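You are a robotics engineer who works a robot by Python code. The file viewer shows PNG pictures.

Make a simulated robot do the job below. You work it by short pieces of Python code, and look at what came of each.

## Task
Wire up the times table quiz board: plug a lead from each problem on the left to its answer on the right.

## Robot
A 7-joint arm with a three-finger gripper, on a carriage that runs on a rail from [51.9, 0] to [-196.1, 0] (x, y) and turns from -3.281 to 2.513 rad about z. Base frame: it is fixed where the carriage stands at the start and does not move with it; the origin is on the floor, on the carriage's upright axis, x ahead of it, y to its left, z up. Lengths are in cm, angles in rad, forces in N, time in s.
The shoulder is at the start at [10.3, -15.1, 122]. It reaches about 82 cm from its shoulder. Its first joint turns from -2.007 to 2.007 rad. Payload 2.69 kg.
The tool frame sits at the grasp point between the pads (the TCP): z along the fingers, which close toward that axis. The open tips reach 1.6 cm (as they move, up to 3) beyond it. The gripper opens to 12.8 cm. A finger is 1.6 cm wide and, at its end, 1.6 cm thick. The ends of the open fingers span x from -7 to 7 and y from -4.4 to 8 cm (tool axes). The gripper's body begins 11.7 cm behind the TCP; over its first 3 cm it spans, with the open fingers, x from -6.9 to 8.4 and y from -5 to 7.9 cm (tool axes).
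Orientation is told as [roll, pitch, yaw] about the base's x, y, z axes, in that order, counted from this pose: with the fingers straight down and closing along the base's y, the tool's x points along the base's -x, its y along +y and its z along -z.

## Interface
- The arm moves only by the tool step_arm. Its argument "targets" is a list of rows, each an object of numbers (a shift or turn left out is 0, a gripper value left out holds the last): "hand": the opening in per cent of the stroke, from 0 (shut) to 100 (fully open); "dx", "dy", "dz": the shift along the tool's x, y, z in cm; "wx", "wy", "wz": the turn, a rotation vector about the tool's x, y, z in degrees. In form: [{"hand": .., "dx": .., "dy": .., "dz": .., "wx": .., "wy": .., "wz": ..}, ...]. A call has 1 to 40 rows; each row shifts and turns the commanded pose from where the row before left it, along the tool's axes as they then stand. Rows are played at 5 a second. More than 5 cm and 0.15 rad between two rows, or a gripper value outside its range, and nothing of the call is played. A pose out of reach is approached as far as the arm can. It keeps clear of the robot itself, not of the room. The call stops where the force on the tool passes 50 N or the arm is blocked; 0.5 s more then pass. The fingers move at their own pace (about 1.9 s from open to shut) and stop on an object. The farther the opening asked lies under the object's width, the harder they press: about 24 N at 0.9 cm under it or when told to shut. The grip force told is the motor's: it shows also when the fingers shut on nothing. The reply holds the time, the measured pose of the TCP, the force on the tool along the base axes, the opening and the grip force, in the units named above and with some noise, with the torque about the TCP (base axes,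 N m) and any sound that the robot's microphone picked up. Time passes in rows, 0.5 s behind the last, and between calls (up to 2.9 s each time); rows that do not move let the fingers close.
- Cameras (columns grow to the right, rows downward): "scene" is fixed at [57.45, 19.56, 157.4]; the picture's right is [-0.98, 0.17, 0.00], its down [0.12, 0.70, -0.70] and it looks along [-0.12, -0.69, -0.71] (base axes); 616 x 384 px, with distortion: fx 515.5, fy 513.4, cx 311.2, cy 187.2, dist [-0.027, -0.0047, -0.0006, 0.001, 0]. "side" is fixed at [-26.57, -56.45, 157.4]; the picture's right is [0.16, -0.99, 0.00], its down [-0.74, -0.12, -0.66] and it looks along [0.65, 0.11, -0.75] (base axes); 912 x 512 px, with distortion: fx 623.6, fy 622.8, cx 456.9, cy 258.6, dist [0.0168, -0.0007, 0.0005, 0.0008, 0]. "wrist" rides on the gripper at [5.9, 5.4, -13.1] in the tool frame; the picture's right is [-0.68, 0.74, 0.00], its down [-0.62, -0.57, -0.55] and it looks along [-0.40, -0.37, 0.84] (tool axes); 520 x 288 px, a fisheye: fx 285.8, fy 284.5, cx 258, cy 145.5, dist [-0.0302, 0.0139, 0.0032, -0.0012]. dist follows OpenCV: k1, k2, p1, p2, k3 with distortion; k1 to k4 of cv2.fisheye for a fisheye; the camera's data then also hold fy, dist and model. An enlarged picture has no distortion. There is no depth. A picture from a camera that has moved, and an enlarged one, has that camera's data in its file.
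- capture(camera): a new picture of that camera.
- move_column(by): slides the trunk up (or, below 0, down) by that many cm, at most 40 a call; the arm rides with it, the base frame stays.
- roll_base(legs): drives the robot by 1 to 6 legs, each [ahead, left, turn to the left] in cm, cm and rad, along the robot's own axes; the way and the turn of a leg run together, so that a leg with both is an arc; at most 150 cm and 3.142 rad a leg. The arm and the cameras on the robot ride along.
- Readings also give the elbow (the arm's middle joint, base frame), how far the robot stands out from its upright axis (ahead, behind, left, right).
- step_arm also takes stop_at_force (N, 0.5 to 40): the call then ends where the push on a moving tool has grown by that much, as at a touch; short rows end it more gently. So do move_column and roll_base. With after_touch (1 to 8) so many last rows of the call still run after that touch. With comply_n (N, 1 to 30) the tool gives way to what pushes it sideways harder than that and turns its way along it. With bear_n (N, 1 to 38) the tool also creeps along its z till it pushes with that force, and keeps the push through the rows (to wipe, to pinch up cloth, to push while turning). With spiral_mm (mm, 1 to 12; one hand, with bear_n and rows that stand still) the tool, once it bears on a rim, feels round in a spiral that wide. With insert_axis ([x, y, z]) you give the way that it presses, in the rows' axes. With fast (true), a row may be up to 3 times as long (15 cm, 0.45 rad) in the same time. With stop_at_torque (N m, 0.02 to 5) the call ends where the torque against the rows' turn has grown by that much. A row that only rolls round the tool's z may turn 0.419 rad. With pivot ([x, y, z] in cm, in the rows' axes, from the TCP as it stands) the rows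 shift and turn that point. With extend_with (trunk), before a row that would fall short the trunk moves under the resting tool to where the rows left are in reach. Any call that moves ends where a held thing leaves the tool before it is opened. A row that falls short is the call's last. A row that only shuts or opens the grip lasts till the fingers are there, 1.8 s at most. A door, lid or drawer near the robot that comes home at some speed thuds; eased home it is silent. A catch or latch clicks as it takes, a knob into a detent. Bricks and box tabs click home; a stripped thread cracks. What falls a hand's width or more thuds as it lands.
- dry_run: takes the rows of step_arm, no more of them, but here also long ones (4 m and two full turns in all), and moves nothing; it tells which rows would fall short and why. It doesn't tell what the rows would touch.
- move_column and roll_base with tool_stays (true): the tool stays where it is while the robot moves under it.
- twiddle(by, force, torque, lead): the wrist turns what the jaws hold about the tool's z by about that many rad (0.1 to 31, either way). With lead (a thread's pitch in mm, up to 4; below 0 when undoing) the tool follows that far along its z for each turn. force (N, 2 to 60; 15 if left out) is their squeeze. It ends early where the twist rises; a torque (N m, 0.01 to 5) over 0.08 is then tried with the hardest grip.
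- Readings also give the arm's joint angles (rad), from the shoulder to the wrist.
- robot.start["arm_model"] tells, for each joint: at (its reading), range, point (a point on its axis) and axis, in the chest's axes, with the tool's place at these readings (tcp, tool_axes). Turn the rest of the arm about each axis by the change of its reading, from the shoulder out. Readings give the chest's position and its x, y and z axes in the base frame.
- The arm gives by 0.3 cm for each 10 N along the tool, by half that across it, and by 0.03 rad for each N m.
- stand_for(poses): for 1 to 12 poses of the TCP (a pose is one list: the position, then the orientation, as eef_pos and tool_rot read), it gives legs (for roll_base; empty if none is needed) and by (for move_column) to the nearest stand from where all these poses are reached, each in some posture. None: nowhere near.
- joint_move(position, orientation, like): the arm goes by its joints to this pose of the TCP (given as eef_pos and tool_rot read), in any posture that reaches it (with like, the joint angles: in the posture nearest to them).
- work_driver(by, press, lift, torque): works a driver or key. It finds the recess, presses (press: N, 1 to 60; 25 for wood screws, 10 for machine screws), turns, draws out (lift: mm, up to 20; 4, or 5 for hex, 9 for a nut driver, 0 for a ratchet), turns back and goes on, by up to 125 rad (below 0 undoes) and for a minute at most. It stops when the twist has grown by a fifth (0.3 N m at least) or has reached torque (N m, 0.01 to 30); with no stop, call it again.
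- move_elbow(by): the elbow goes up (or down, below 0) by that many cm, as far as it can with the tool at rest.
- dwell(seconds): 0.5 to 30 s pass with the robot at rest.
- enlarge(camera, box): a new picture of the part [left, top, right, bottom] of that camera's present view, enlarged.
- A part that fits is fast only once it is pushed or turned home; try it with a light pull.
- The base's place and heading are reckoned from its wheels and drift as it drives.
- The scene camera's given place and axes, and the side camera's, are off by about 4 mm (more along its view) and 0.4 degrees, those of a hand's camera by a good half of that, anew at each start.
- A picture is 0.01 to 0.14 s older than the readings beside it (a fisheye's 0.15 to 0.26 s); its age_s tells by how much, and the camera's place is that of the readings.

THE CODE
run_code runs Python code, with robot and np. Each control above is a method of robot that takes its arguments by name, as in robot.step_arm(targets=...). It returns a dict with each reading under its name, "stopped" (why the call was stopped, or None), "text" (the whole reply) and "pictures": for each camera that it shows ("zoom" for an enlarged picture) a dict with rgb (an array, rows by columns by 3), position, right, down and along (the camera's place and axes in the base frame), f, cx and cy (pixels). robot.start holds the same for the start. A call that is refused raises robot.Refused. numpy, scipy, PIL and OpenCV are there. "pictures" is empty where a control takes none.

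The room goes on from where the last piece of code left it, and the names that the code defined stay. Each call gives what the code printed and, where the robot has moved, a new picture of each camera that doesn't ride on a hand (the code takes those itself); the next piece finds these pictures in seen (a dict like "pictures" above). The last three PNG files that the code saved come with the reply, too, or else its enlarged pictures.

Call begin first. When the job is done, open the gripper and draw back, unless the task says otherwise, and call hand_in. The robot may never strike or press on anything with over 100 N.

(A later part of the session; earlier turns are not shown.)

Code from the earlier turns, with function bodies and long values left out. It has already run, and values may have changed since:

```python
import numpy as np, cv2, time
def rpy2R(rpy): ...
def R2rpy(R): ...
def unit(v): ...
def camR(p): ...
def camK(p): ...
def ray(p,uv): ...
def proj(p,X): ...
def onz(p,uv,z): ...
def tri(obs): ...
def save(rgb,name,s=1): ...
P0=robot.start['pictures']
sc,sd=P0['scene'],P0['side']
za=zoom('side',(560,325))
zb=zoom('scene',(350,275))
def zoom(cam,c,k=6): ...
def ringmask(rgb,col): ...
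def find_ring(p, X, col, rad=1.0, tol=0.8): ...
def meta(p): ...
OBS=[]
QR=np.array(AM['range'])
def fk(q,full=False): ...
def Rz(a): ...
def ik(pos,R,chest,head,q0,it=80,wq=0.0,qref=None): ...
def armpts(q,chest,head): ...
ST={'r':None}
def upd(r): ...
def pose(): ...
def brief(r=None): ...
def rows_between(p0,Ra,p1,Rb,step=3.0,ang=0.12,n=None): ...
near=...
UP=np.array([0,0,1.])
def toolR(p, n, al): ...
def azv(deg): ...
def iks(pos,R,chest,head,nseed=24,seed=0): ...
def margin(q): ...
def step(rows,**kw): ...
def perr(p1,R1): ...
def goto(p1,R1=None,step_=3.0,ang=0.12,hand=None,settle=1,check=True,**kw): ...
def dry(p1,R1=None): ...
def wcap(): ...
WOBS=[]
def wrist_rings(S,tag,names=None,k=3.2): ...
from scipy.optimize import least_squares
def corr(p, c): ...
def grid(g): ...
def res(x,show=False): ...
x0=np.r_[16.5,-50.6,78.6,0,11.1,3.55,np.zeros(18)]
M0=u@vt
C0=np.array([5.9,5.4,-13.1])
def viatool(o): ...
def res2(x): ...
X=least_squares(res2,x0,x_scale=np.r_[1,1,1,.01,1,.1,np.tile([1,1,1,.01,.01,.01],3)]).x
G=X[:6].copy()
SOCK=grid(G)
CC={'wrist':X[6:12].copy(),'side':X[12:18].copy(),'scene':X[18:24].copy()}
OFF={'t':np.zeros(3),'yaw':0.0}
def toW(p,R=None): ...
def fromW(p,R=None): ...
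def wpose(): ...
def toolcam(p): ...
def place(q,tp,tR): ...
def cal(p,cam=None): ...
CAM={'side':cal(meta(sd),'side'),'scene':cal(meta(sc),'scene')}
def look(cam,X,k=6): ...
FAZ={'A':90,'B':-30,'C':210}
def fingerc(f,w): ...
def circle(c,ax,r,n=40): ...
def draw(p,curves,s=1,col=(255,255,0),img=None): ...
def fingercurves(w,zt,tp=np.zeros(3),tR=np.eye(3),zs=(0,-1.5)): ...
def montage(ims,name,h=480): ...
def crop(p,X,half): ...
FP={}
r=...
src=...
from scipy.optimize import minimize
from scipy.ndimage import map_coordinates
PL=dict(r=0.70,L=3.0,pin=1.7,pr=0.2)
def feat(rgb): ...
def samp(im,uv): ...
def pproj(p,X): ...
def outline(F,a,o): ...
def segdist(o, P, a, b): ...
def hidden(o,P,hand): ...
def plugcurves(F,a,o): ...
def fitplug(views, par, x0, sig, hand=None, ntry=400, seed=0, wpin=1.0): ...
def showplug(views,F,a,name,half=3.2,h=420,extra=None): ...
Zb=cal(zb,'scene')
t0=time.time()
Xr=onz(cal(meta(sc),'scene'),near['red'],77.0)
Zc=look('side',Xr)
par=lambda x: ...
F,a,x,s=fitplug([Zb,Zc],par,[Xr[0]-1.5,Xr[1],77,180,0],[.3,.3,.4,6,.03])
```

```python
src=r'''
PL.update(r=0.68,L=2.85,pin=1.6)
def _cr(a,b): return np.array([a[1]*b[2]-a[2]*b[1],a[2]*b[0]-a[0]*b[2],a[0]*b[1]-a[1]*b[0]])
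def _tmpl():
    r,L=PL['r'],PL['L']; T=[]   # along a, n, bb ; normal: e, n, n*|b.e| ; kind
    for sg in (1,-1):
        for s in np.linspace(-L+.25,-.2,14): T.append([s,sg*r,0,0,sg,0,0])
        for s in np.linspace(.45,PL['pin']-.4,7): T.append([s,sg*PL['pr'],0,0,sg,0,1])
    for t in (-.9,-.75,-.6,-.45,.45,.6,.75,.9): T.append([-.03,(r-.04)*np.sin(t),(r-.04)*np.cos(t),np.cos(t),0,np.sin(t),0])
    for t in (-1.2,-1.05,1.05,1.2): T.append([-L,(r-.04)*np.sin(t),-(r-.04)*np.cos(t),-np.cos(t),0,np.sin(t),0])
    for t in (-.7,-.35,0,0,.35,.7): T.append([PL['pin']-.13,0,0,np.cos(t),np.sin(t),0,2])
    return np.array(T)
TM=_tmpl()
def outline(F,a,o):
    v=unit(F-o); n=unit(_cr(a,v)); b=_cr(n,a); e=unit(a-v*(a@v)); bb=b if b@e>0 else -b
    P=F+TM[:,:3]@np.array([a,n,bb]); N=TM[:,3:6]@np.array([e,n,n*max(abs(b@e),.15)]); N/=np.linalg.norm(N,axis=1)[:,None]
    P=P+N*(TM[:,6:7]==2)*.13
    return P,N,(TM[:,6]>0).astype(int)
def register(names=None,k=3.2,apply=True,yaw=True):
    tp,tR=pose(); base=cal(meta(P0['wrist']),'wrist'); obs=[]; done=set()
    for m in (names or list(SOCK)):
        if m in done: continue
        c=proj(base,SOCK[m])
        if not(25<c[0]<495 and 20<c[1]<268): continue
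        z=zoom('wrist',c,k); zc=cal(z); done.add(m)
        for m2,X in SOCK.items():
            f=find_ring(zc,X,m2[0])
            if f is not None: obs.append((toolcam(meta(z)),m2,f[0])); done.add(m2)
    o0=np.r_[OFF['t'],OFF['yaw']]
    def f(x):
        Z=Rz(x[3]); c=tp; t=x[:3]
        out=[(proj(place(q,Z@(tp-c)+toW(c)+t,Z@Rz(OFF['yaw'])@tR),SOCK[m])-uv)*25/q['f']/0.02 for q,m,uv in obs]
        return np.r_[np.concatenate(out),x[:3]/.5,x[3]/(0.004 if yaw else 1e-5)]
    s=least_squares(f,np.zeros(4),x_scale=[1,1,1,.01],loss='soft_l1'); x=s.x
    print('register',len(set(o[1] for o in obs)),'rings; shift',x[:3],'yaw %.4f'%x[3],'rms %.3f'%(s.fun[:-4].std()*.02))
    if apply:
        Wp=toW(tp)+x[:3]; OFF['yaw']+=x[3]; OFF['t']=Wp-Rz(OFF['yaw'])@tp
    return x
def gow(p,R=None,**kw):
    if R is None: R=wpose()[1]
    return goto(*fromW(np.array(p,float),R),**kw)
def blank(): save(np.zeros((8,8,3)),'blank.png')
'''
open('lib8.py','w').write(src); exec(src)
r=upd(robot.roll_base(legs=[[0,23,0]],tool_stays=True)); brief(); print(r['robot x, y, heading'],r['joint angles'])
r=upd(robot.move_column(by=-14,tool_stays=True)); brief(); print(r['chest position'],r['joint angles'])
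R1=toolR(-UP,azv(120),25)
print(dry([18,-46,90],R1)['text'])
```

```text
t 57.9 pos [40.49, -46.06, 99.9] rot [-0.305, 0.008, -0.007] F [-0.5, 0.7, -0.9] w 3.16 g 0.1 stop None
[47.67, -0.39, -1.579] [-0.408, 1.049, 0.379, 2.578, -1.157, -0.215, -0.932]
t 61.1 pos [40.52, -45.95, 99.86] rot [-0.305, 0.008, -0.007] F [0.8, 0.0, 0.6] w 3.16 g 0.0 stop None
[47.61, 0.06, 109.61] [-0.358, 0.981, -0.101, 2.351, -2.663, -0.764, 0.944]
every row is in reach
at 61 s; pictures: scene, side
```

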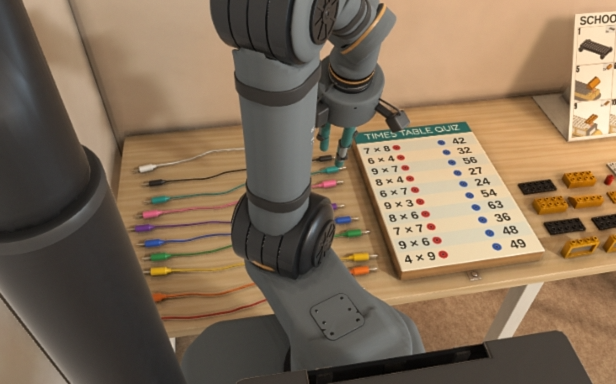

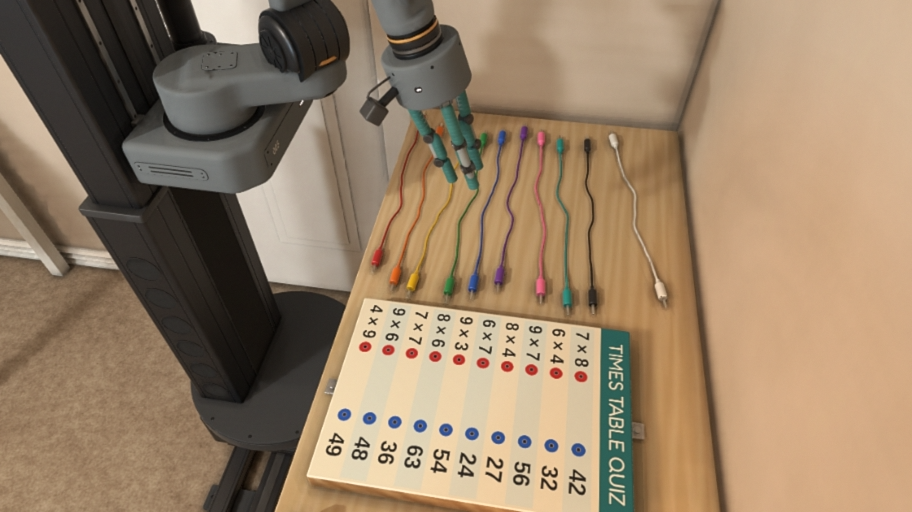

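```python
gow([18,-46,90],R1,settle=4); brief(); print(ST['r']['joint angles'])
register(); print(OFF)
ZT=76.04; ZA=ZT+PL['r']
def lying(X,az,cams=('side',),sig=(.3,.3,.08,8,.02),hand=True):
    # X: rough middle of the body
    X=np.array([X[0],X[1],ZA]); vs=[look(c,X,6 if c!='wrist' else 4.5) for c in cams]
    par=lambda x:(x[:3]+1.4*unit(azv(x[3])+[0,0,x[4]]),unit(azv(x[3])+[0,0,x[4]]))
    F,a,x,s=fitplug(vs,par,[X[0],X[1],ZA,az,0],sig,hand=(*wpose(),ST['r']['gripper_width']) if hand else None,ntry=250)
    return F,a,s,vs
Xp=onz(CAM['scene'],near['purple'],ZA); print(Xp)
t0=time.time(); F,a,s,vs=lying(Xp,180,('side','scene')); print(F,a,s,time.time()-t0); showplug(vs,F,a,'a.png')
Rp=toolR(a*[1,1,0],UP,27)
print(dry(*fromW(F+[4,0,9],Rp))['text'])
for q in iks(F+[4,0,2],Rp,ST['r']['chest position'],-1.575,12): print(q)
```

```text
t 63.8 pos [17.83, -46.12, 90.11] rot [-0.436, -0.002, 0.521] F [-0.27, 0.13, -0.32] w 3.16 g 0.0 stop None
[0.223, 0.913, 0.571, 1.923, -2.269, -0.932, -0.325]
register 9 rings; shift [ 0.001  0.022 -0.028] yaw 0.0034 rms 0.009
{'t': array([-0.154, -0.039, -0.028]), 'yaw': np.float64(0.0033730164211241104)}
[ 40.028 -52.246  76.72 ]
[ 38.579 -52.202  76.733] [-1.     0.015  0.001] 0.277677172622785 4.828603029251099
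would fall short: row 7, 8, 9, 10, 11, 12, 13 (row 7: joint 4, 5 at its end (1 is at the shoulder); short by 2.0 cm and 0.157 rad; another posture of the arm reaches the last pose; with extend_with the robot looks for a place from which the rows are in reach)
[ 0.542 -1.246  1.434  1.199 -1.286  1.756 -2.492]
[-0.493  0.126  1.294  1.723 -1.522  1.357 -2.081]
[ 0.382 -1.062  1.381  1.367 -1.267  1.636 -2.368]
[-0.37  -0.052  1.293  1.726 -1.472  1.363 -2.077]
[-0.283 -0.178  1.295  1.718 -1.435  1.372 -2.084]
[-0.086 -0.457  1.305  1.667 -1.356  1.412 -2.129]
[-1.402  1.299  1.454  1.14  -1.642  1.457 -2.572]
[-0.801  0.561  1.311  1.636 -1.618  1.366 -2.163]
[ 0.326 -0.996  1.367  1.417  2.825 -1.599  1.762]
[-0.95   0.759  1.33   1.556  2.28  -1.378  1.688]
at 64 s; pictures: scene, side, a.png
```

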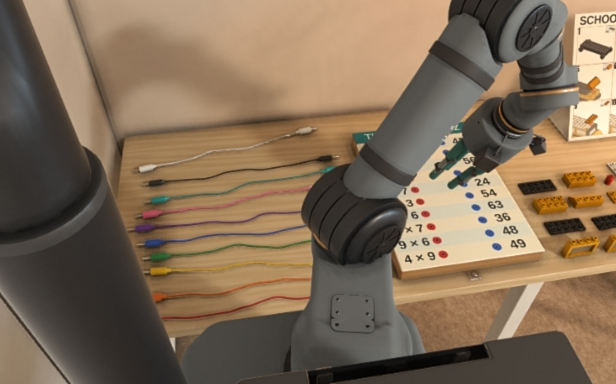

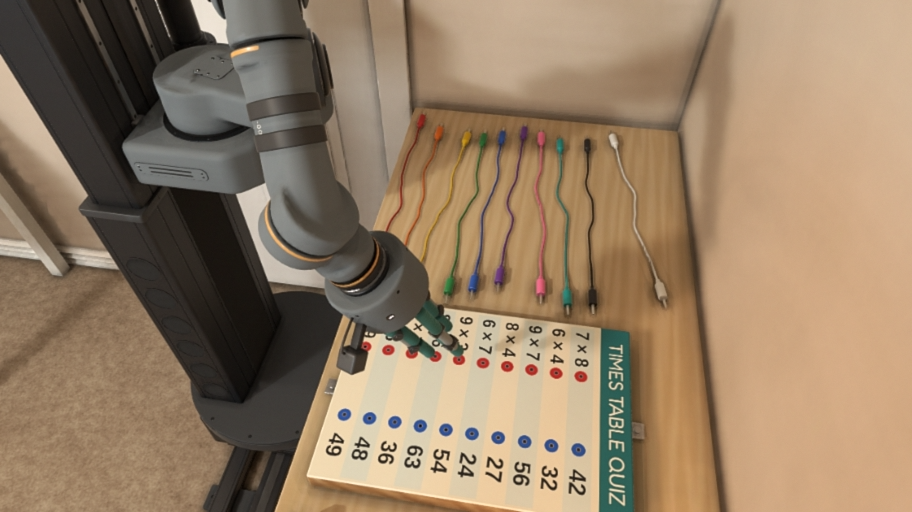

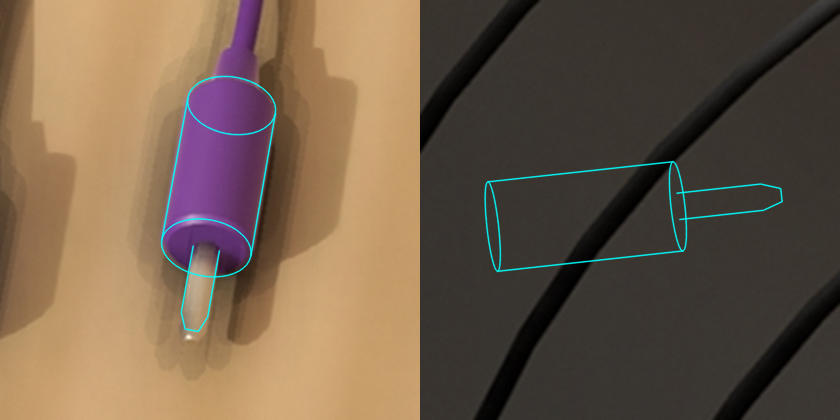

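```python
src=r'''
PL.update(pin=1.7); TM=_tmpl()
def chest():
    r=ST['r']; ax=np.array(r['chest axes']); return np.array(r['chest position'],float),float(np.arctan2(ax[0][1],ax[0][0]))
def qnow(): return np.array(ST['r']['joint angles'],float)
def fkw(q):
    c,h=chest(); p,R=fk(q); return toW(Rz(h)@p+c,Rz(h)@R)
def ikw(p,R,q0):
    c,h=chest(); return ik(*fromW(p,R),c,h,q0)
def showpath(q0,q1,n=6):
    c,h=chest()
    for t in np.linspace(0,1,n+1):
        q=q0+(q1-q0)*t; p,R=fkw(q); P=armpts(q,c,h); print('  tip',p+R@[0,0,2.7],'z',R[:,2],'wrist',P[5],'elbow',P[3])
def jmove(p,R,q):
    pp,RR=fromW(np.array(p,float),R)
    r=upd(robot.joint_move(position=[float(v) for v in pp],orientation=[float(v) for v in R2rpy(RR)],like=[float(v) for v in q]))
    if r['stopped']: brief(); raise RuntimeError('joint_move stopped')
    return r
'''
open('lib9.py','w').write(src); exec(src)
Fp,ap=F.copy(),unit(a*[1,1,0])
pre=Fp+[5.5,0,9]
q1,e=ikw(pre,Rp,[-0.4,0,1.2,1.7,-1.5,1.36,-2.08]); print(q1,e); showpath(qnow(),q1)
```

```text
[-0.432 -0.004  1.071  1.839 -1.444  1.433 -2.205] 8.542835818540352e-05
  tip [ 18.511 -47.089  87.592] z [ 0.214 -0.364 -0.906] wrist [ 11.975 -35.918 115.451] elbow [ 27.315 -28.939 131.93 ]
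  tip [ 18.941 -57.381  84.867] z [ 0.028 -0.422 -0.906] wrist [ 18.079 -44.438 112.71 ] elbow [ 30.175 -34.472 130.315]
  tip [ 21.498 -64.115  82.46 ] z [-0.161 -0.42  -0.893] wrist [ 26.425 -51.28  109.91 ] elbow [ 34.798 -39.542 128.557]
  tip [ 25.564 -66.723  80.535] z [-0.356 -0.358 -0.863] wrist [ 36.458 -55.827 107.069] elbow [ 41.04  -43.561 126.668]
  tip [ 30.519 -65.199  79.766] z [-0.553 -0.25  -0.795] wrist [ 47.451 -57.661 104.203] elbow [ 48.566 -46.007 124.661]
  tip [ 35.92  -60.067  80.948] z [-0.739 -0.118 -0.663] wrist [ 58.579 -56.608 101.332] elbow [ 56.875 -46.486 122.55 ]
  tip [ 41.674 -52.165  84.508] z [-0.891  0.013 -0.454] wrist [ 69.002 -52.758  98.472] elbow [ 65.353 -44.779 120.35 ]
at 64 s; pictures: none, as the robot has not moved
```

```python
src=r'''
TIP=np.array([0,-.87,2.4])
def tipw(q): p,R=fkw(q); return p+R@TIP
def fixtip(q,X,W=np.array([1,1,1,1,.3,.3,.3])):
    c,h=chest(); Z=Rz(OFF['yaw'])@Rz(h); q=q.copy()
    for k in range(25):
        p,R,P,A=fk(q,True); t=p+R@TIP; e=Z.T@(X-toW(Rz(h)@t+c))
        if np.linalg.norm(e)<.01: break
        J=np.cross(A,t-P).T*W; dq=W*(J.T@np.linalg.solve(J@J.T+4*np.eye(3),e)); q=np.clip(q+dq,QR[:,0]+.04,QR[:,1]-.04)
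    return q
def qpath(q0,q1,way,n=16):
    # way: fingertip line through these points (ends added)
    pts=np.array([tipw(q0)]+[np.array(w,float) for w in way]+[tipw(q1)]); d=np.r_[0,np.cumsum(np.linalg.norm(np.diff(pts,axis=0),axis=1))]; Q=[]
    for t in np.linspace(0,1,n+1):
        X=np.array([np.interp(t*d[-1],d,pts[:,k]) for k in range(3)]); Q.append(fixtip(q0+(q1-q0)*t,X))
    return np.array(Q)
def qrows(Q,end=None):
    ps=[pose()]+[fromW(*fkw(q)) for q in Q[1:]]
    if end is not None: ps[-1]=fromW(*end)
    rows=[]
    for (p0,Ra),(p1,Rb) in zip(ps[:-1],ps[1:]): rows+=rows_between(p0,Ra,p1,Rb,4.5,0.145)
    return rows
def pq(Q,every=2):
    c,h=chest()
    for q in Q[::every]:
        p,R=fkw(q); P=armpts(q,c,h); print('  q',q.round(2),'tip',(p+R@TIP).round(1),'z',R[:,2].round(2),'wr',P[5].round(0),'el',P[3].round(0))
'''
open('lib10.py','w').write(src); exec(src)
Q=qpath(qnow(),q1,[[28,-54,90]]); pq(Q)
rows=qrows(Q,(pre,Rp)); print(len(rows)); print(robot.dry_run(targets=rows[:40])['text'])
```

```text
q [ 0.22  0.91  0.57  1.92 -2.27 -0.93 -0.32] tip [ 18.8 -47.7  88.2] z [ 0.21 -0.36 -0.91] wr [ 12. -36. 115.] el [ 27. -29. 132.]
  q [ 0.16  0.88  0.44  2.15 -2.17 -0.65 -0.56] tip [ 21.6 -49.6  88.8] z [ 0.08 -0.4  -0.91] wr [ 19. -37. 116.] el [ 32. -29. 134.]
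  q [ 0.06  0.81  0.33  2.31 -2.07 -0.36 -0.8 ] tip [ 24.3 -51.5  89.3] z [-0.07 -0.39 -0.92] wr [ 26. -39. 117.] el [ 37. -30. 136.]
  q [-0.06  0.7   0.28  2.39 -1.96 -0.05 -1.03] tip [ 27.1 -53.3  89.8] z [-0.23 -0.37 -0.9 ] wr [ 33. -42. 117.] el [ 42. -31. 136.]
  q [-0.18  0.58  0.31  2.43 -1.85  0.26 -1.27] tip [ 30.  -53.7  89.1] z [-0.37 -0.31 -0.88] wr [ 41. -44. 116.] el [ 46. -33. 136.]
  q [-0.29  0.44  0.42  2.39 -1.74  0.57 -1.5 ] tip [ 33.1 -53.4  87.8] z [-0.51 -0.22 -0.83] wr [ 48. -47. 113.] el [ 50. -36. 134.]
  q [-0.37  0.28  0.61  2.28 -1.63  0.87 -1.74] tip [ 36.2 -53.   86.5] z [-0.66 -0.13 -0.74] wr [ 56. -49. 109.] el [ 55. -40. 131.]
  q [-0.42  0.13  0.84  2.1  -1.53  1.16 -1.97] tip [ 39.3 -52.6  85.2] z [-0.8  -0.06 -0.59] wr [ 63. -51. 104.] el [ 61. -43. 126.]
  q [-0.43 -0.    1.07  1.84 -1.44  1.43 -2.21] tip [ 42.3 -52.2  83.9] z [-0.89  0.01 -0.45] wr [ 69. -53.  98.] el [ 65. -45. 120.]
20
every row is in reach
at 64 s; pictures: scene, side
```

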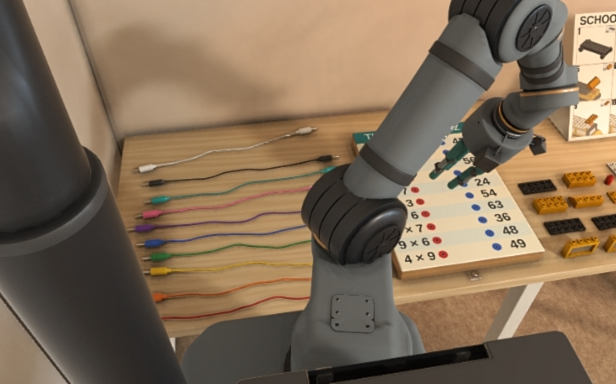

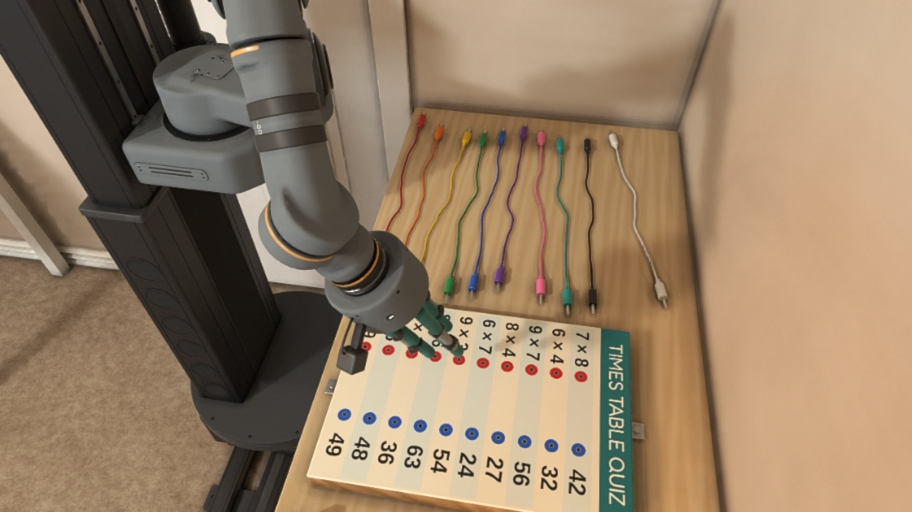

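```python
r=step(rows+[{}]*3); brief(); print(r['joint angles'],perr(*fromW(pre,Rp)))
w=wcap(); save(w['rgb'],'w.png',1.6)
F,a,s,vs=lying(Fp-ap*1.4,179,('wrist',)); print(F,a,s)
F2,a2,s,vs2=lying(Fp-ap*1.4,179,('side',)); print(F2,a2,s); showplug(vs+vs2,F,a,'a.png')
```

```text
t 69.0 pos [44.23, -52.2, 85.61] rot [1.1, 0.0, 1.556] F [0.08, 0.24, -0.09] w 3.16 g 0.0 stop None
[-0.543, 0.15, 1.072, 1.833, -1.484, 1.426, -2.211] (0.2560880088436257, 0.0031505113486650052)
[ 38.579 -52.198  76.72 ] [-1.     0.017  0.   ] 0.0
[ 38.581 -52.203  76.7  ] [-1.     0.018 -0.012] 0.541394226793336
at 69 s; pictures: scene, side, w.png, a.png
```

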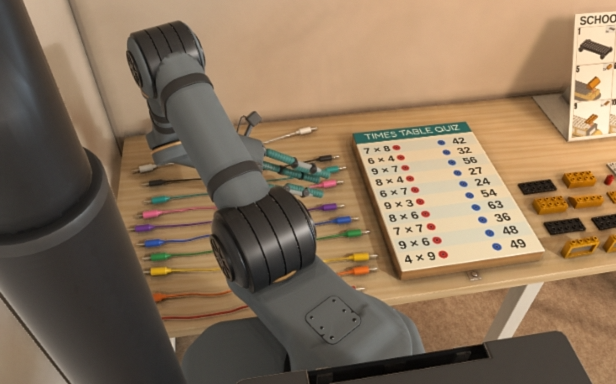

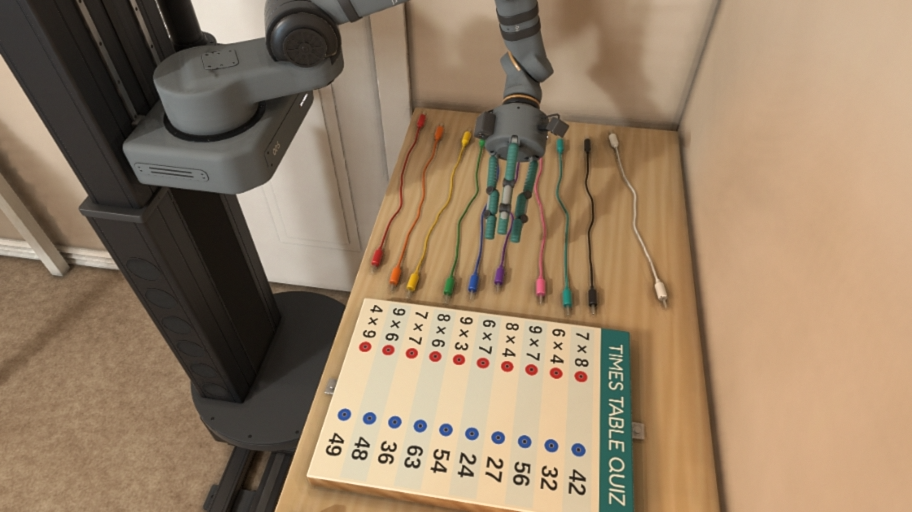

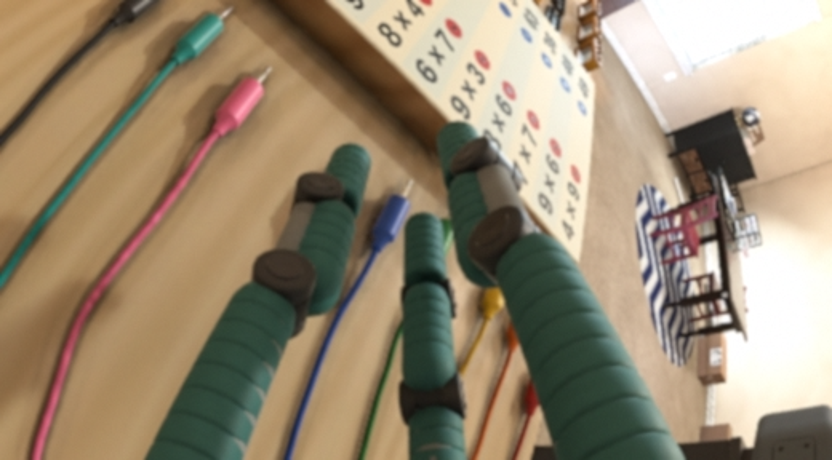

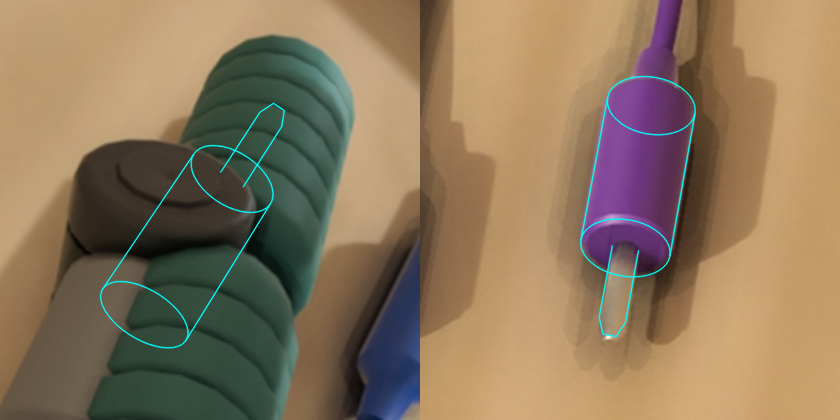

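```python
def bc(w): return np.array([0,-(w/2+.8)/2,2.45])
def h2w(h): return 0.128*h-0.04
def fine(p,R,tol=0.06,n=3,**kw):
    for i in range(n):
        e=perr(*fromW(p,R))
        if e[0]<tol and e[1]<0.01: break
        gow(p,R,settle=2,**kw)
    return perr(*fromW(p,R))
Fp,ap=F2.copy(),unit(a2*[1,1,0]); AL=27; Rp=toolR(ap,UP,AL)
Xg=Fp-ap*2.3; Xg[2]=ZT+0.76
pg=Xg-Rp@bc(h2w(21))
gow(pg+[0,0,1.6],Rp,hand=21,step_=1.5,settle=2); print(fine(pg+[0,0,1.6],Rp)); brief()
F,a,s,vs=lying(Fp-ap*1.4,179,('wrist',)); print(F,a,s)
F2,a2,s,vs2=lying(Fp-ap*1.4,179,('side',)); print(F2,a2,s)
tp,tR=wpose(); showplug(vs+vs2,F,a,'a.png',half=4,h=520,extra=fingercurves(ST['r']['gripper_width'],2.45,tp,tR,(0,)))
```

```text
(0.23431763778228096, 0.007754562392977126)
t 72.4 pos [42.41, -52.56, 80.47] rot [1.105, 0.0, 1.544] F [-0.26, -0.29, -0.31] w 2.66 g 0.0 stop None
[ 38.485 -52.341  76.723] [-0.999  0.049  0.006] 0.448790765937151
[ 38.586 -52.206  76.699] [-1.     0.02  -0.014] 0.5196394524143213
at 72 s; pictures: scene, side, a.png
```

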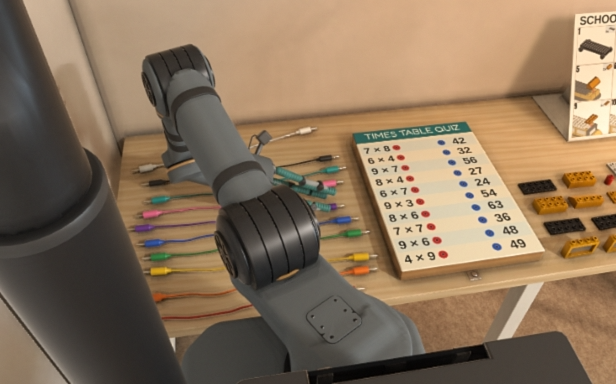

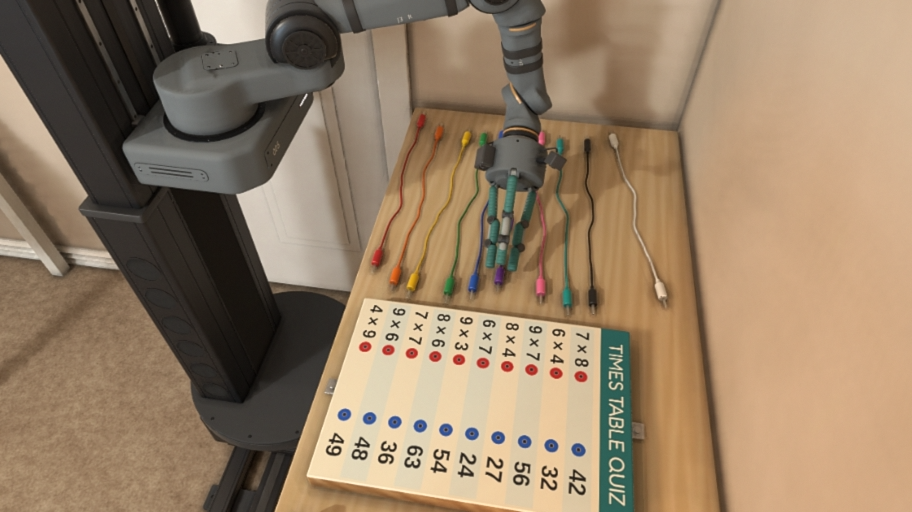

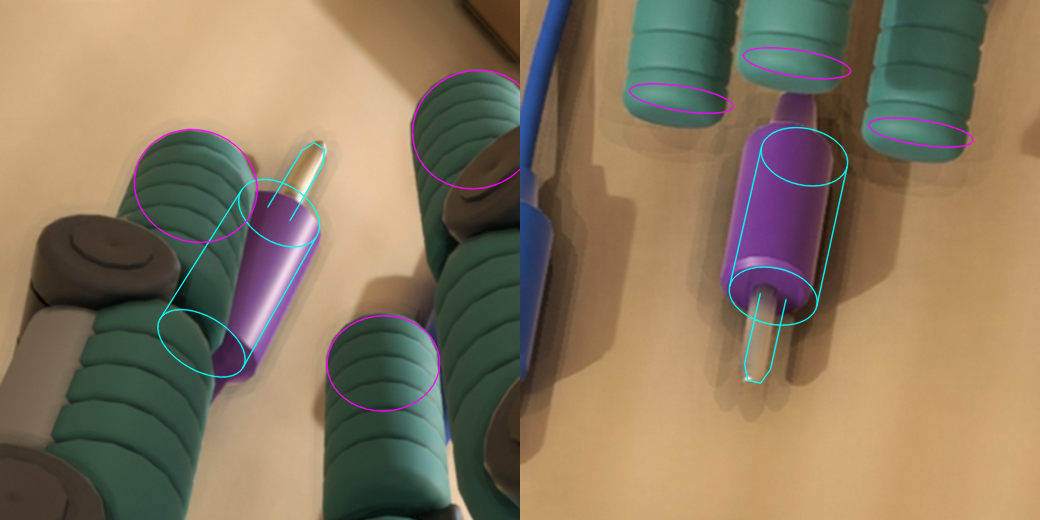

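```python
def rel(d,R=None,n=1,settle=2,**kw):
    # a shift in world axes from the commanded pose
    tp,tR=wpose(); v=tR.T@np.array(d,float)/n
    return step([dict(dx=float(v[0]),dy=float(v[1]),dz=float(v[2])) for _ in range(n)]+[{}]*settle,**kw)
print('target',pg+[0,0,1.6])
Fs=tp+tR@[0,0,2.45]
def fingerpx():
    z=look('side',Fs); f=feat(z['rgb']); m=(f[...,1]-f[...,0]>0.08); c=proj(z,Fs+[0,-1.9,-1]); 
    row=m[int(c[1])-25,:]; xs=np.where(row[int(c[0])-50:int(c[0])+50])[0]
    return (xs.max()+int(c[0])-50)/z['f']*np.linalg.norm(Fs-z['position']) if len(xs) else None
print(wpose()[0],fingerpx())
for d in [0,0,.1,.1,.1,0,-.1,-.1,-.1,0,.2]:
    rel([0,d,0]); print(d,wpose()[0],ST['r']['tool_rot'],fingerpx())
blank()
```

```text
target [ 42.581 -52.275  80.459]
[ 42.433 -52.455  80.442] 14.99203569022072
0 [ 42.443 -52.455  80.442] [1.105, 0.0, 1.544] 14.99203569022072
0 [ 42.443 -52.455  80.442] [1.105, 0.0, 1.544] 14.99203569022072
0.1 [ 42.592 -52.245  80.462] [1.105, 0.0, 1.546] 14.882604772773854
0.1 [ 42.572 -52.145  80.432] [1.105, 0.0, 1.546] 14.773173855326988
0.1 [ 42.542 -52.185  80.542] [1.105, 0.0, 1.546] 14.66374293788012
0 [ 42.542 -52.195  80.542] [1.105, 0.0, 1.544] 14.66374293788012
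-0.1 [ 42.482 -52.225  80.472] [1.105, 0.0, 1.544] 14.800531584688702
-0.1 [ 42.602 -52.255  80.452] [1.105, 0.0, 1.544] 14.90996250213557
-0.1 [ 42.513 -52.375  80.492] [1.105, 0.0, 1.544] 14.99203569022072
0 [ 42.533 -52.375  80.492] [1.105, 0.0, 1.544] 14.964677960859003
0.2 [ 42.542 -52.185  80.472] [1.105, 0.0, 1.546] 14.718458396603554
at 80 s; pictures: scene, side, blank.png
```

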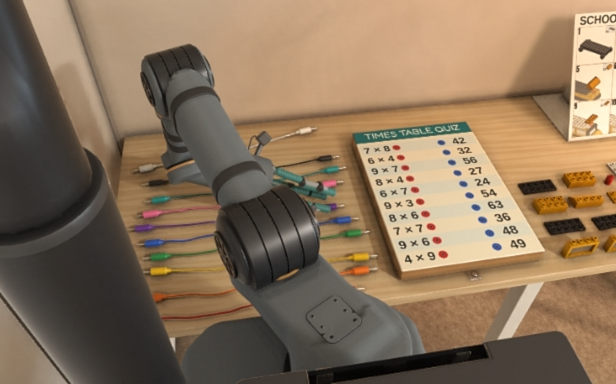

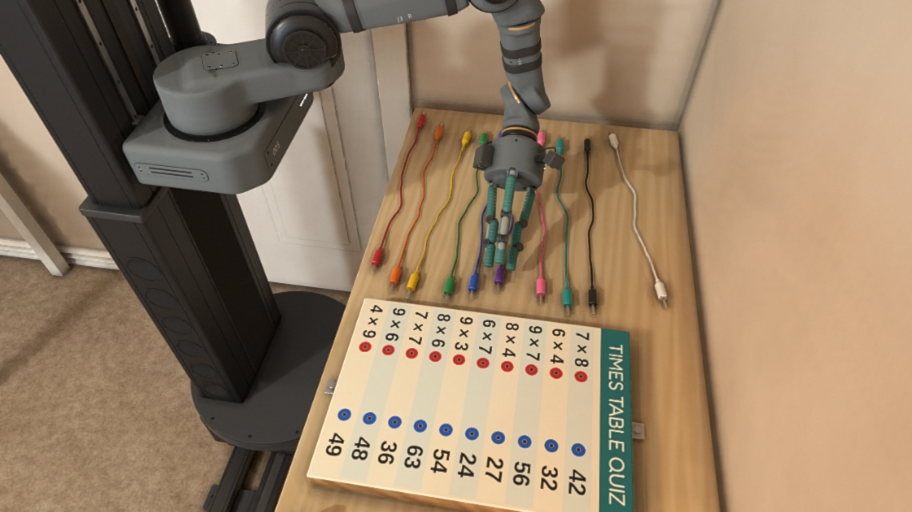

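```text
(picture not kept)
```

```python
F,a,s,vs=lying(Fp-ap*1.4,179,('wrist',),sig=(.2,.2,.02,1.5,.01)); tp,tR=wpose()
Xg=F-ap*2.3; cur=tp+tR@bc(ST['r']['gripper_width']); d=Xg-cur; d[2]=0; print(F,a,s,'corr',d, 'height',cur[2]-ZT)
rel(d)
rel([0,0,-1.1],n=3,stop_at_force=3); brief()
r=rel([0,0,-1.0],n=14,settle=0,stop_at_force=2); brief()
r=upd(robot.dwell(seconds=1)); brief(); tp,tR=wpose(); print('finger centre over table',(tp+tR@bc(ST['r']['gripper_width']))[2]-ZT)
vs=[look('wrist',F+[1,0,0],4),look('side',F+[1,0,0])]
showplug(vs,F,a,'a.png',half=4,h=520,extra=fingercurves(ST['r']['gripper_width'],2.45,tp,tR,(0,)))
```

```text
[ 38.515 -52.402  76.72 ] [-1.     0.016 -0.001] 0.4767813357353687 corr [-0.017 -0.295  0.   ] height 2.379644082092355
t 82.1 pos [42.56, -52.5, 79.45] rot [1.105, 0.0, 1.544] F [0.13, 0.15, -0.07] w 2.66 g 0.1 stop None
t 84.2 pos [42.71, -52.57, 78.99] rot [1.105, 0.0, 1.544] F [0.1, 0.1, 0.3] w 2.66 g 0.1 stop stopped in row 8: the force on the tool changed by as much as was asked; the commanded pose now lies on the row's line, as far along as the tool got
   > stopped in row 8: the force on the tool changed by as much as was asked; the commanded pose now lies on the row's line, as far along as the tool got
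t 85.2 pos [42.71, -52.56, 78.99] rot [1.105, 0.0, 1.544] F [0.37, -0.08, 0.29] w 2.66 g 0.0 stop None
finger centre over table 0.8696440820923499
at 85 s; pictures: scene, side, a.png
```

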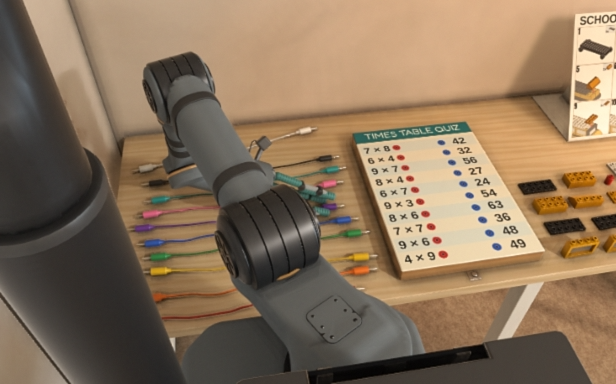

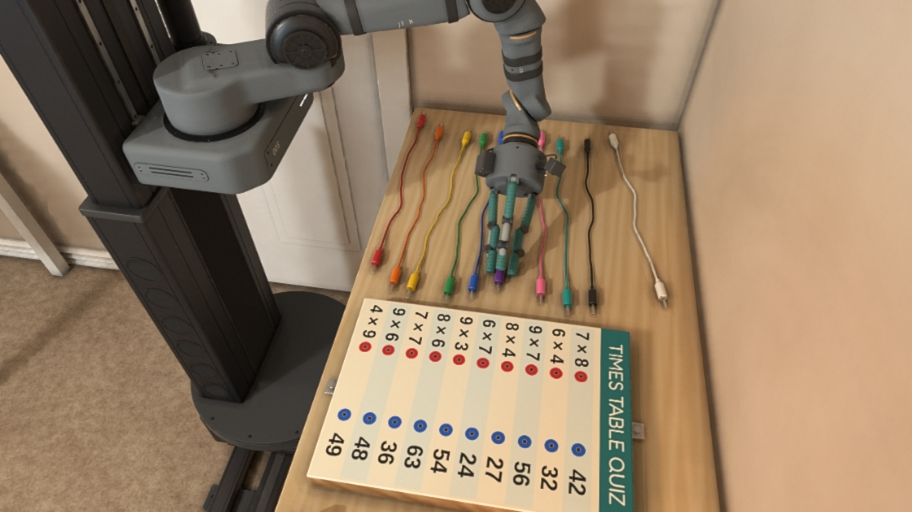

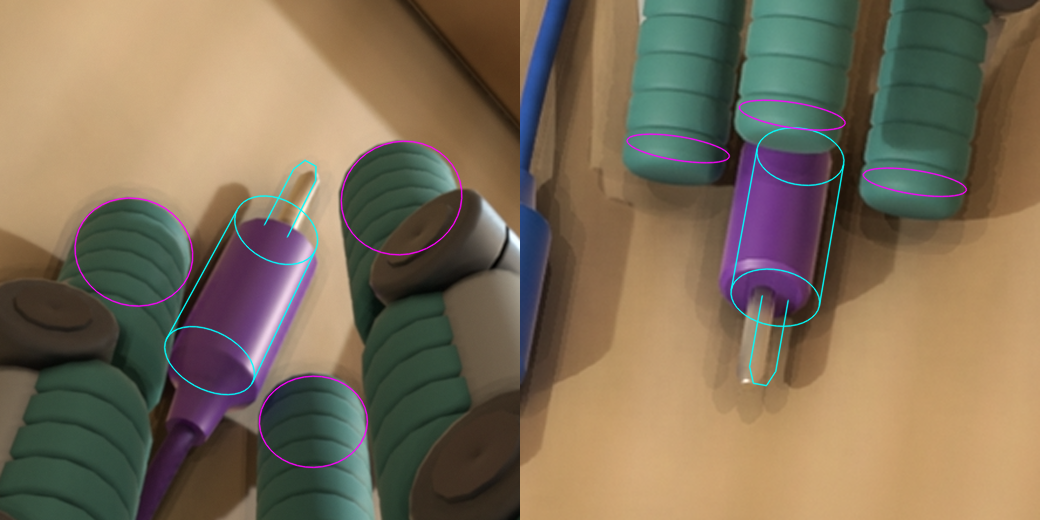

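```python
rel([0,.15,.03],settle=0)
step([{'hand':17},{}]); rel([0,0,-.13],settle=1); brief()
step([{'hand':0},{},{},{}]); brief()
tp,tR=wpose(); vs=[look('wrist',F+[1,0,0],4),look('side',F+[1,0,0])]
i1=showplug(vs,F,a,None,half=4,h=420)
rel([0,0,2],n=5); brief()
vs=[look('wrist',F+[1,0,2],4),look('side',F+[1,0,2])]
i2=showplug(vs,F+[0,0,2],a,None,half=4,h=420); montage(i1+i2,'a.png',420)
```

```text
t 87.0 pos [42.52, -52.44, 78.88] rot [1.105, 0.0, 1.544] F [0.4, 0.9, -0.1] w 2.19 g 0.0 stop None
t 92.8 pos [42.52, -52.45, 78.88] rot [1.105, 0.0, 1.544] F [-0.05, 0.0, -0.11] w 1.64 g 24.6 stop None
t 94.3 pos [42.5, -52.52, 80.81] rot [1.105, 0.0, 1.544] F [-0.15, -0.12, -0.05] w 1.64 g 23.7 stop None
at 94 s; pictures: scene, side, a.png
```

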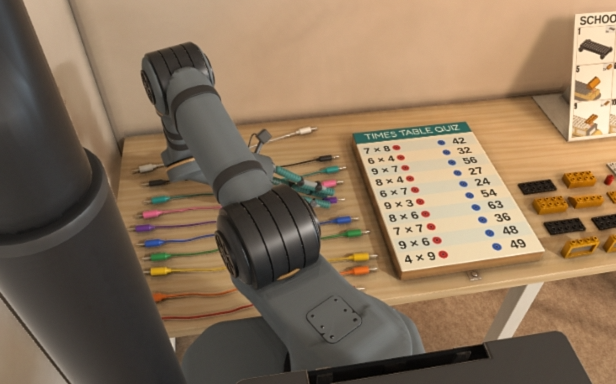

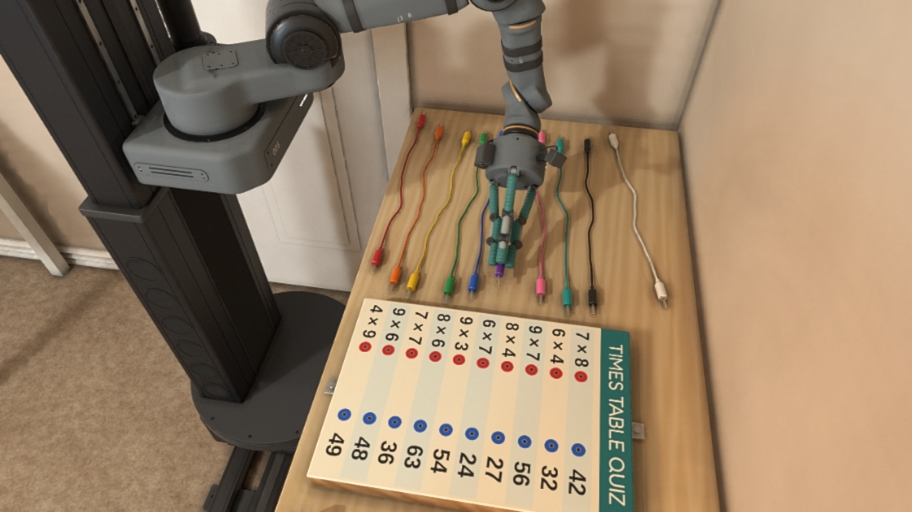

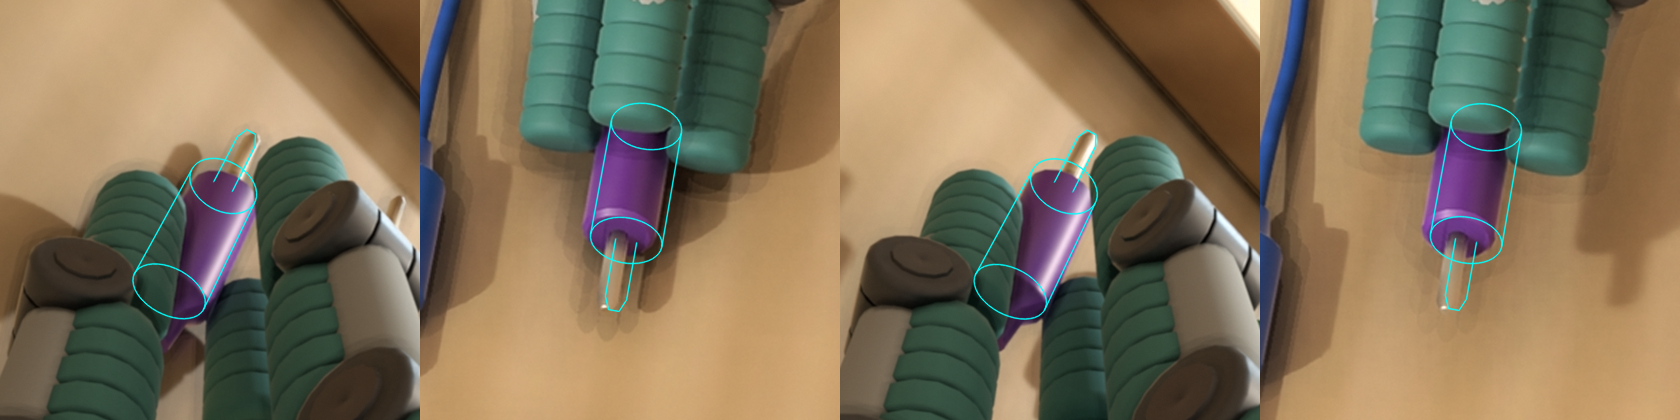

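```python
src=r'''
def bc(w): return np.array([0,-(w/2+.8)/2,2.45])
def h2w(h): return 0.128*h-0.04
def rel(d,R=None,n=1,settle=2,**kw):
    tp,tR=wpose(); v=tR.T@np.array(d,float)/n
    return step([dict(dx=float(v[0]),dy=float(v[1]),dz=float(v[2])) for _ in range(n)]+[{}]*settle,**kw)
def hand(): return (*wpose(),ST['r']['gripper_width'])
def hpar(x):
    # x: offset across (tool x), offset normal, pinch-to-front length, alpha, beta  -> front centre and axis in the tool frame
    al,be=np.radians(x[3]),np.radians(x[4]); a=np.array([np.sin(be),np.sin(al)*np.cos(be),np.cos(al)*np.cos(be)]); n=np.array([0,np.cos(al),-np.sin(al)])
    return bc(1.64)+[x[0],0,0]+n*x[1]+a*x[2],a
def inhand(cams=('wrist','side'),x0=(0,0,2.2,27,0),sig=(.05,.15,.3,4,2),name='a.png'):
    tp,tR=wpose()
    def par(x): F,a=hpar(x); return tp+tR@F,tR@a
    F,a=par(np.array(x0,float)); vs=[look(c,F,4.5 if c=='wrist' else 6) for c in cams]
    F,a,x,s=fitplug(vs,par,x0,sig,hand=hand(),ntry=250); ims=showplug(vs,F,a,name)
    print('in hand',x,'score %.2f'%s); return x,ims
def poseFor(x,tip,psi,p=None):
    # tool pose that puts the pin's tip at tip, pin along p (down), body of the gripper toward azimuth psi
    F,a=hpar(x); p=-UP if p is None else unit(p); n=unit(np.array([0,1.,0])-a*a[1]); nw=unit(azv(psi)-p*(azv(psi)@p))
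    R=np.array([p,nw,np.cross(p,nw)]).T@np.array([a,n,np.cross(a,n)])
    return np.array(tip,float)-R@(F+a*PL['pin']),R
'''
open('lib11.py','w').write(src); exec(src)
xh,_=inhand(); xw,_=inhand(('wrist',),name='b.png')
pi_,Ri=poseFor(xh,SOCK['L4']+[0,0,2.0],135)
q2,e=ikw(pi_,Ri,[0.22,0.91,0.57,1.92,-2.27,-0.93,-0.32]); print(q2,e)
Q=qpath(qnow(),q2,[[39,-52.3,83],[31,-52.2,85.5]]); pq(Q)
rows=qrows(Q,(pi_,Ri)); print(len(rows)); print(robot.dry_run(targets=rows[:40])['text'])
for q in Q[::2]:
    p,R=fkw(q); F_,a_=hpar(xh); print('pin tip',p+R@(F_+1.7*a_),R@a_)
```

```text
in hand [-0.094 -0.04   2.185 24.208  0.056] score 0.50
in hand [ 0.035 -0.163  1.95  28.933 -1.242] score 0.48
[ 0.209  0.769  0.719  1.758 -2.311 -0.98  -0.361] 2.3202890071597547e-06
  q [-0.5   0.13  1.23  1.74 -1.51  1.39 -2.13] tip [ 40.8 -52.4  79. ] z [-0.89  0.02 -0.45] wr [ 68. -53.  93.] el [ 65. -46. 116.]
  q [-0.51  0.24  0.96  2.06 -1.59  1.12 -1.91] tip [ 39.7 -52.3  81.5] z [-0.8  -0.06 -0.6 ] wr [ 63. -51. 101.] el [ 62. -44. 123.]
  q [-0.46  0.37  0.7   2.27 -1.69  0.83 -1.69] tip [ 37.9 -52.3  83.4] z [-0.65 -0.12 -0.75] wr [ 57. -49. 107.] el [ 56. -41. 129.]
  q [-0.34  0.49  0.52  2.39 -1.79  0.53 -1.47] tip [ 35.2 -52.3  84.2] z [-0.47 -0.18 -0.87] wr [ 49. -47. 111.] el [ 50. -38. 133.]
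  q [-0.2   0.61  0.41  2.42 -1.9   0.21 -1.25] tip [ 32.5 -52.2  85. ] z [-0.29 -0.25 -0.92] wr [ 41. -44. 113.] el [ 45. -35. 134.]
  q [-0.06  0.7   0.4   2.38 -2.01 -0.11 -1.03] tip [ 29.8 -52.2  85.5] z [-0.12 -0.3  -0.94] wr [ 33. -42. 114.] el [ 40. -33. 135.]
  q [ 0.07  0.75  0.47  2.24 -2.12 -0.41 -0.8 ] tip [ 27.  -52.1  85.4] z [ 0.04 -0.34 -0.94] wr [ 25. -41. 114.] el [ 34. -33. 134.]
  q [ 0.16  0.78  0.59  2.03 -2.22 -0.7  -0.58] tip [ 24.2 -52.1  85.3] z [ 0.19 -0.34 -0.92] wr [ 18. -41. 113.] el [ 30. -33. 131.]
  q [ 0.21  0.77  0.72  1.76 -2.31 -0.98 -0.36] tip [ 21.3 -52.   85.3] z [ 0.29 -0.29 -0.91] wr [ 12. -43. 113.] el [ 26. -33. 129.]
20
every row is in reach
pin tip [ 36.867 -52.214  78.786] [-0.999  0.02  -0.044]
pin tip [ 35.814 -52.331  80.636] [-0.975 -0.025 -0.222]
pin tip [ 34.316 -52.281  81.604] [-0.9   -0.021 -0.436]
pin tip [ 32.151 -52.191  81.653] [-0.774 -0.006 -0.633]
pin tip [ 30.118 -52.19   81.875] [-0.615 -0.012 -0.789]
pin tip [ 28.102 -52.221  81.88 ] [-0.436 -0.028 -0.899]
pin tip [ 26.032 -52.223  81.552] [-0.252 -0.042 -0.967]
pin tip [ 23.844 -52.16   81.38 ] [-0.096 -0.04  -0.995]
pin tip [ 21.416 -51.941  81.296] [-0. -0. -1.]
at 99 s; pictures: scene, side, a.png, b.png
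```

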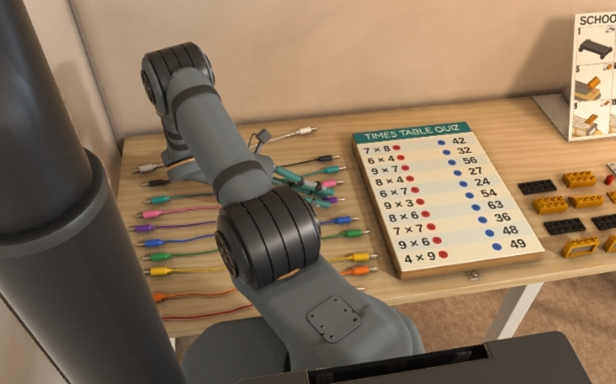

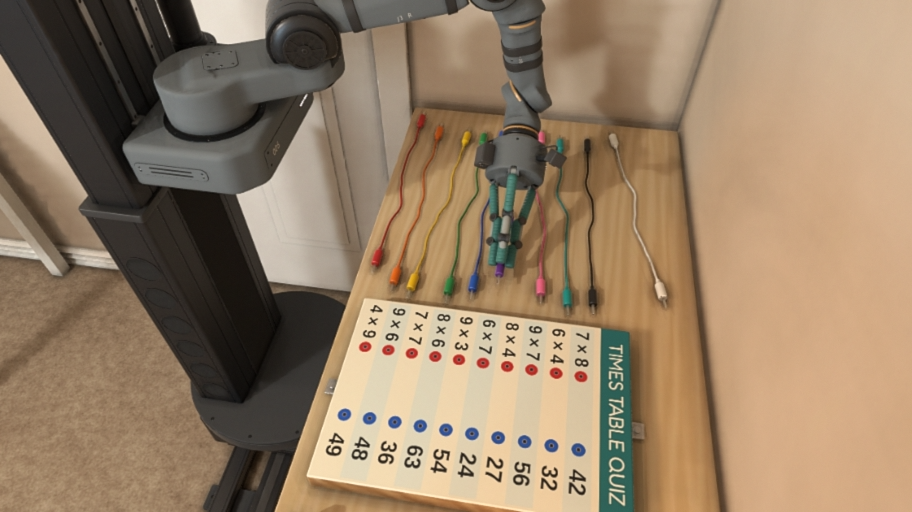

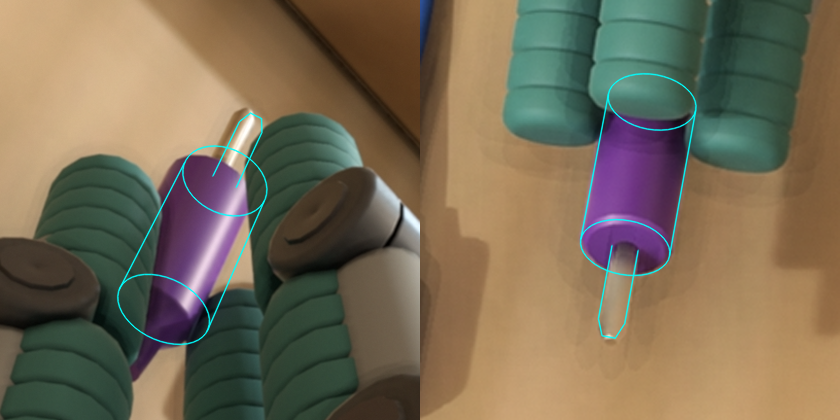

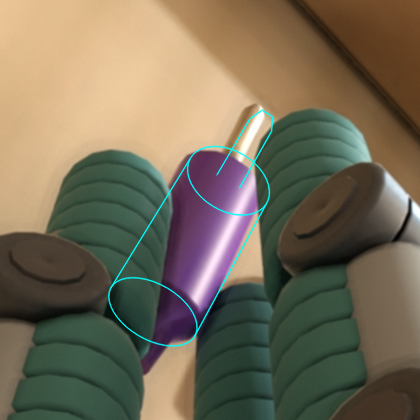

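```python
xh=np.array([0,-.1,2.15,27,0]); pi_,Ri=poseFor(xh,SOCK['L4']+[0,0,2.0],135)
q2,e=ikw(pi_,Ri,q2); Q=qpath(qnow(),q2,[[39.5,-52.3,84],[31,-52.2,86]],n=24)
rows=qrows(Q,(pi_,Ri)); t=robot.dry_run(targets=rows[:40])['text']; print(len(rows),t)
if 'every row' in t:
    r=step(rows+[{}]*3); brief(); print(r['joint angles'],perr(*fromW(pi_,Ri)))
    tp,tR=wpose(); F_,a_=hpar(xh); F=tp+tR@F_; a=tR@a_
    vs=[look('wrist',F+a*.8,4.0),look('side',F+a*.8),look('scene',F+a*.8)]
    showplug(vs,F,a,'a.png',half=4.5,h=560)
    save(zoom('side',(490,290),3)['rgb'],'b.png')
```

```text
24 every row is in reach
t 107.0 pos [20.12, -50.48, 87.05] rot [-0.469, -0.005, 0.782] F [0.06, -0.1, -0.11] w 1.64 g 24.4 stop None
[0.532, 0.37, 0.674, 1.902, -2.201, -0.89, -0.454] (0.16301340937440434, 0.0054784126209022855)
at 108 s; pictures: scene, side, a.png, b.png
```

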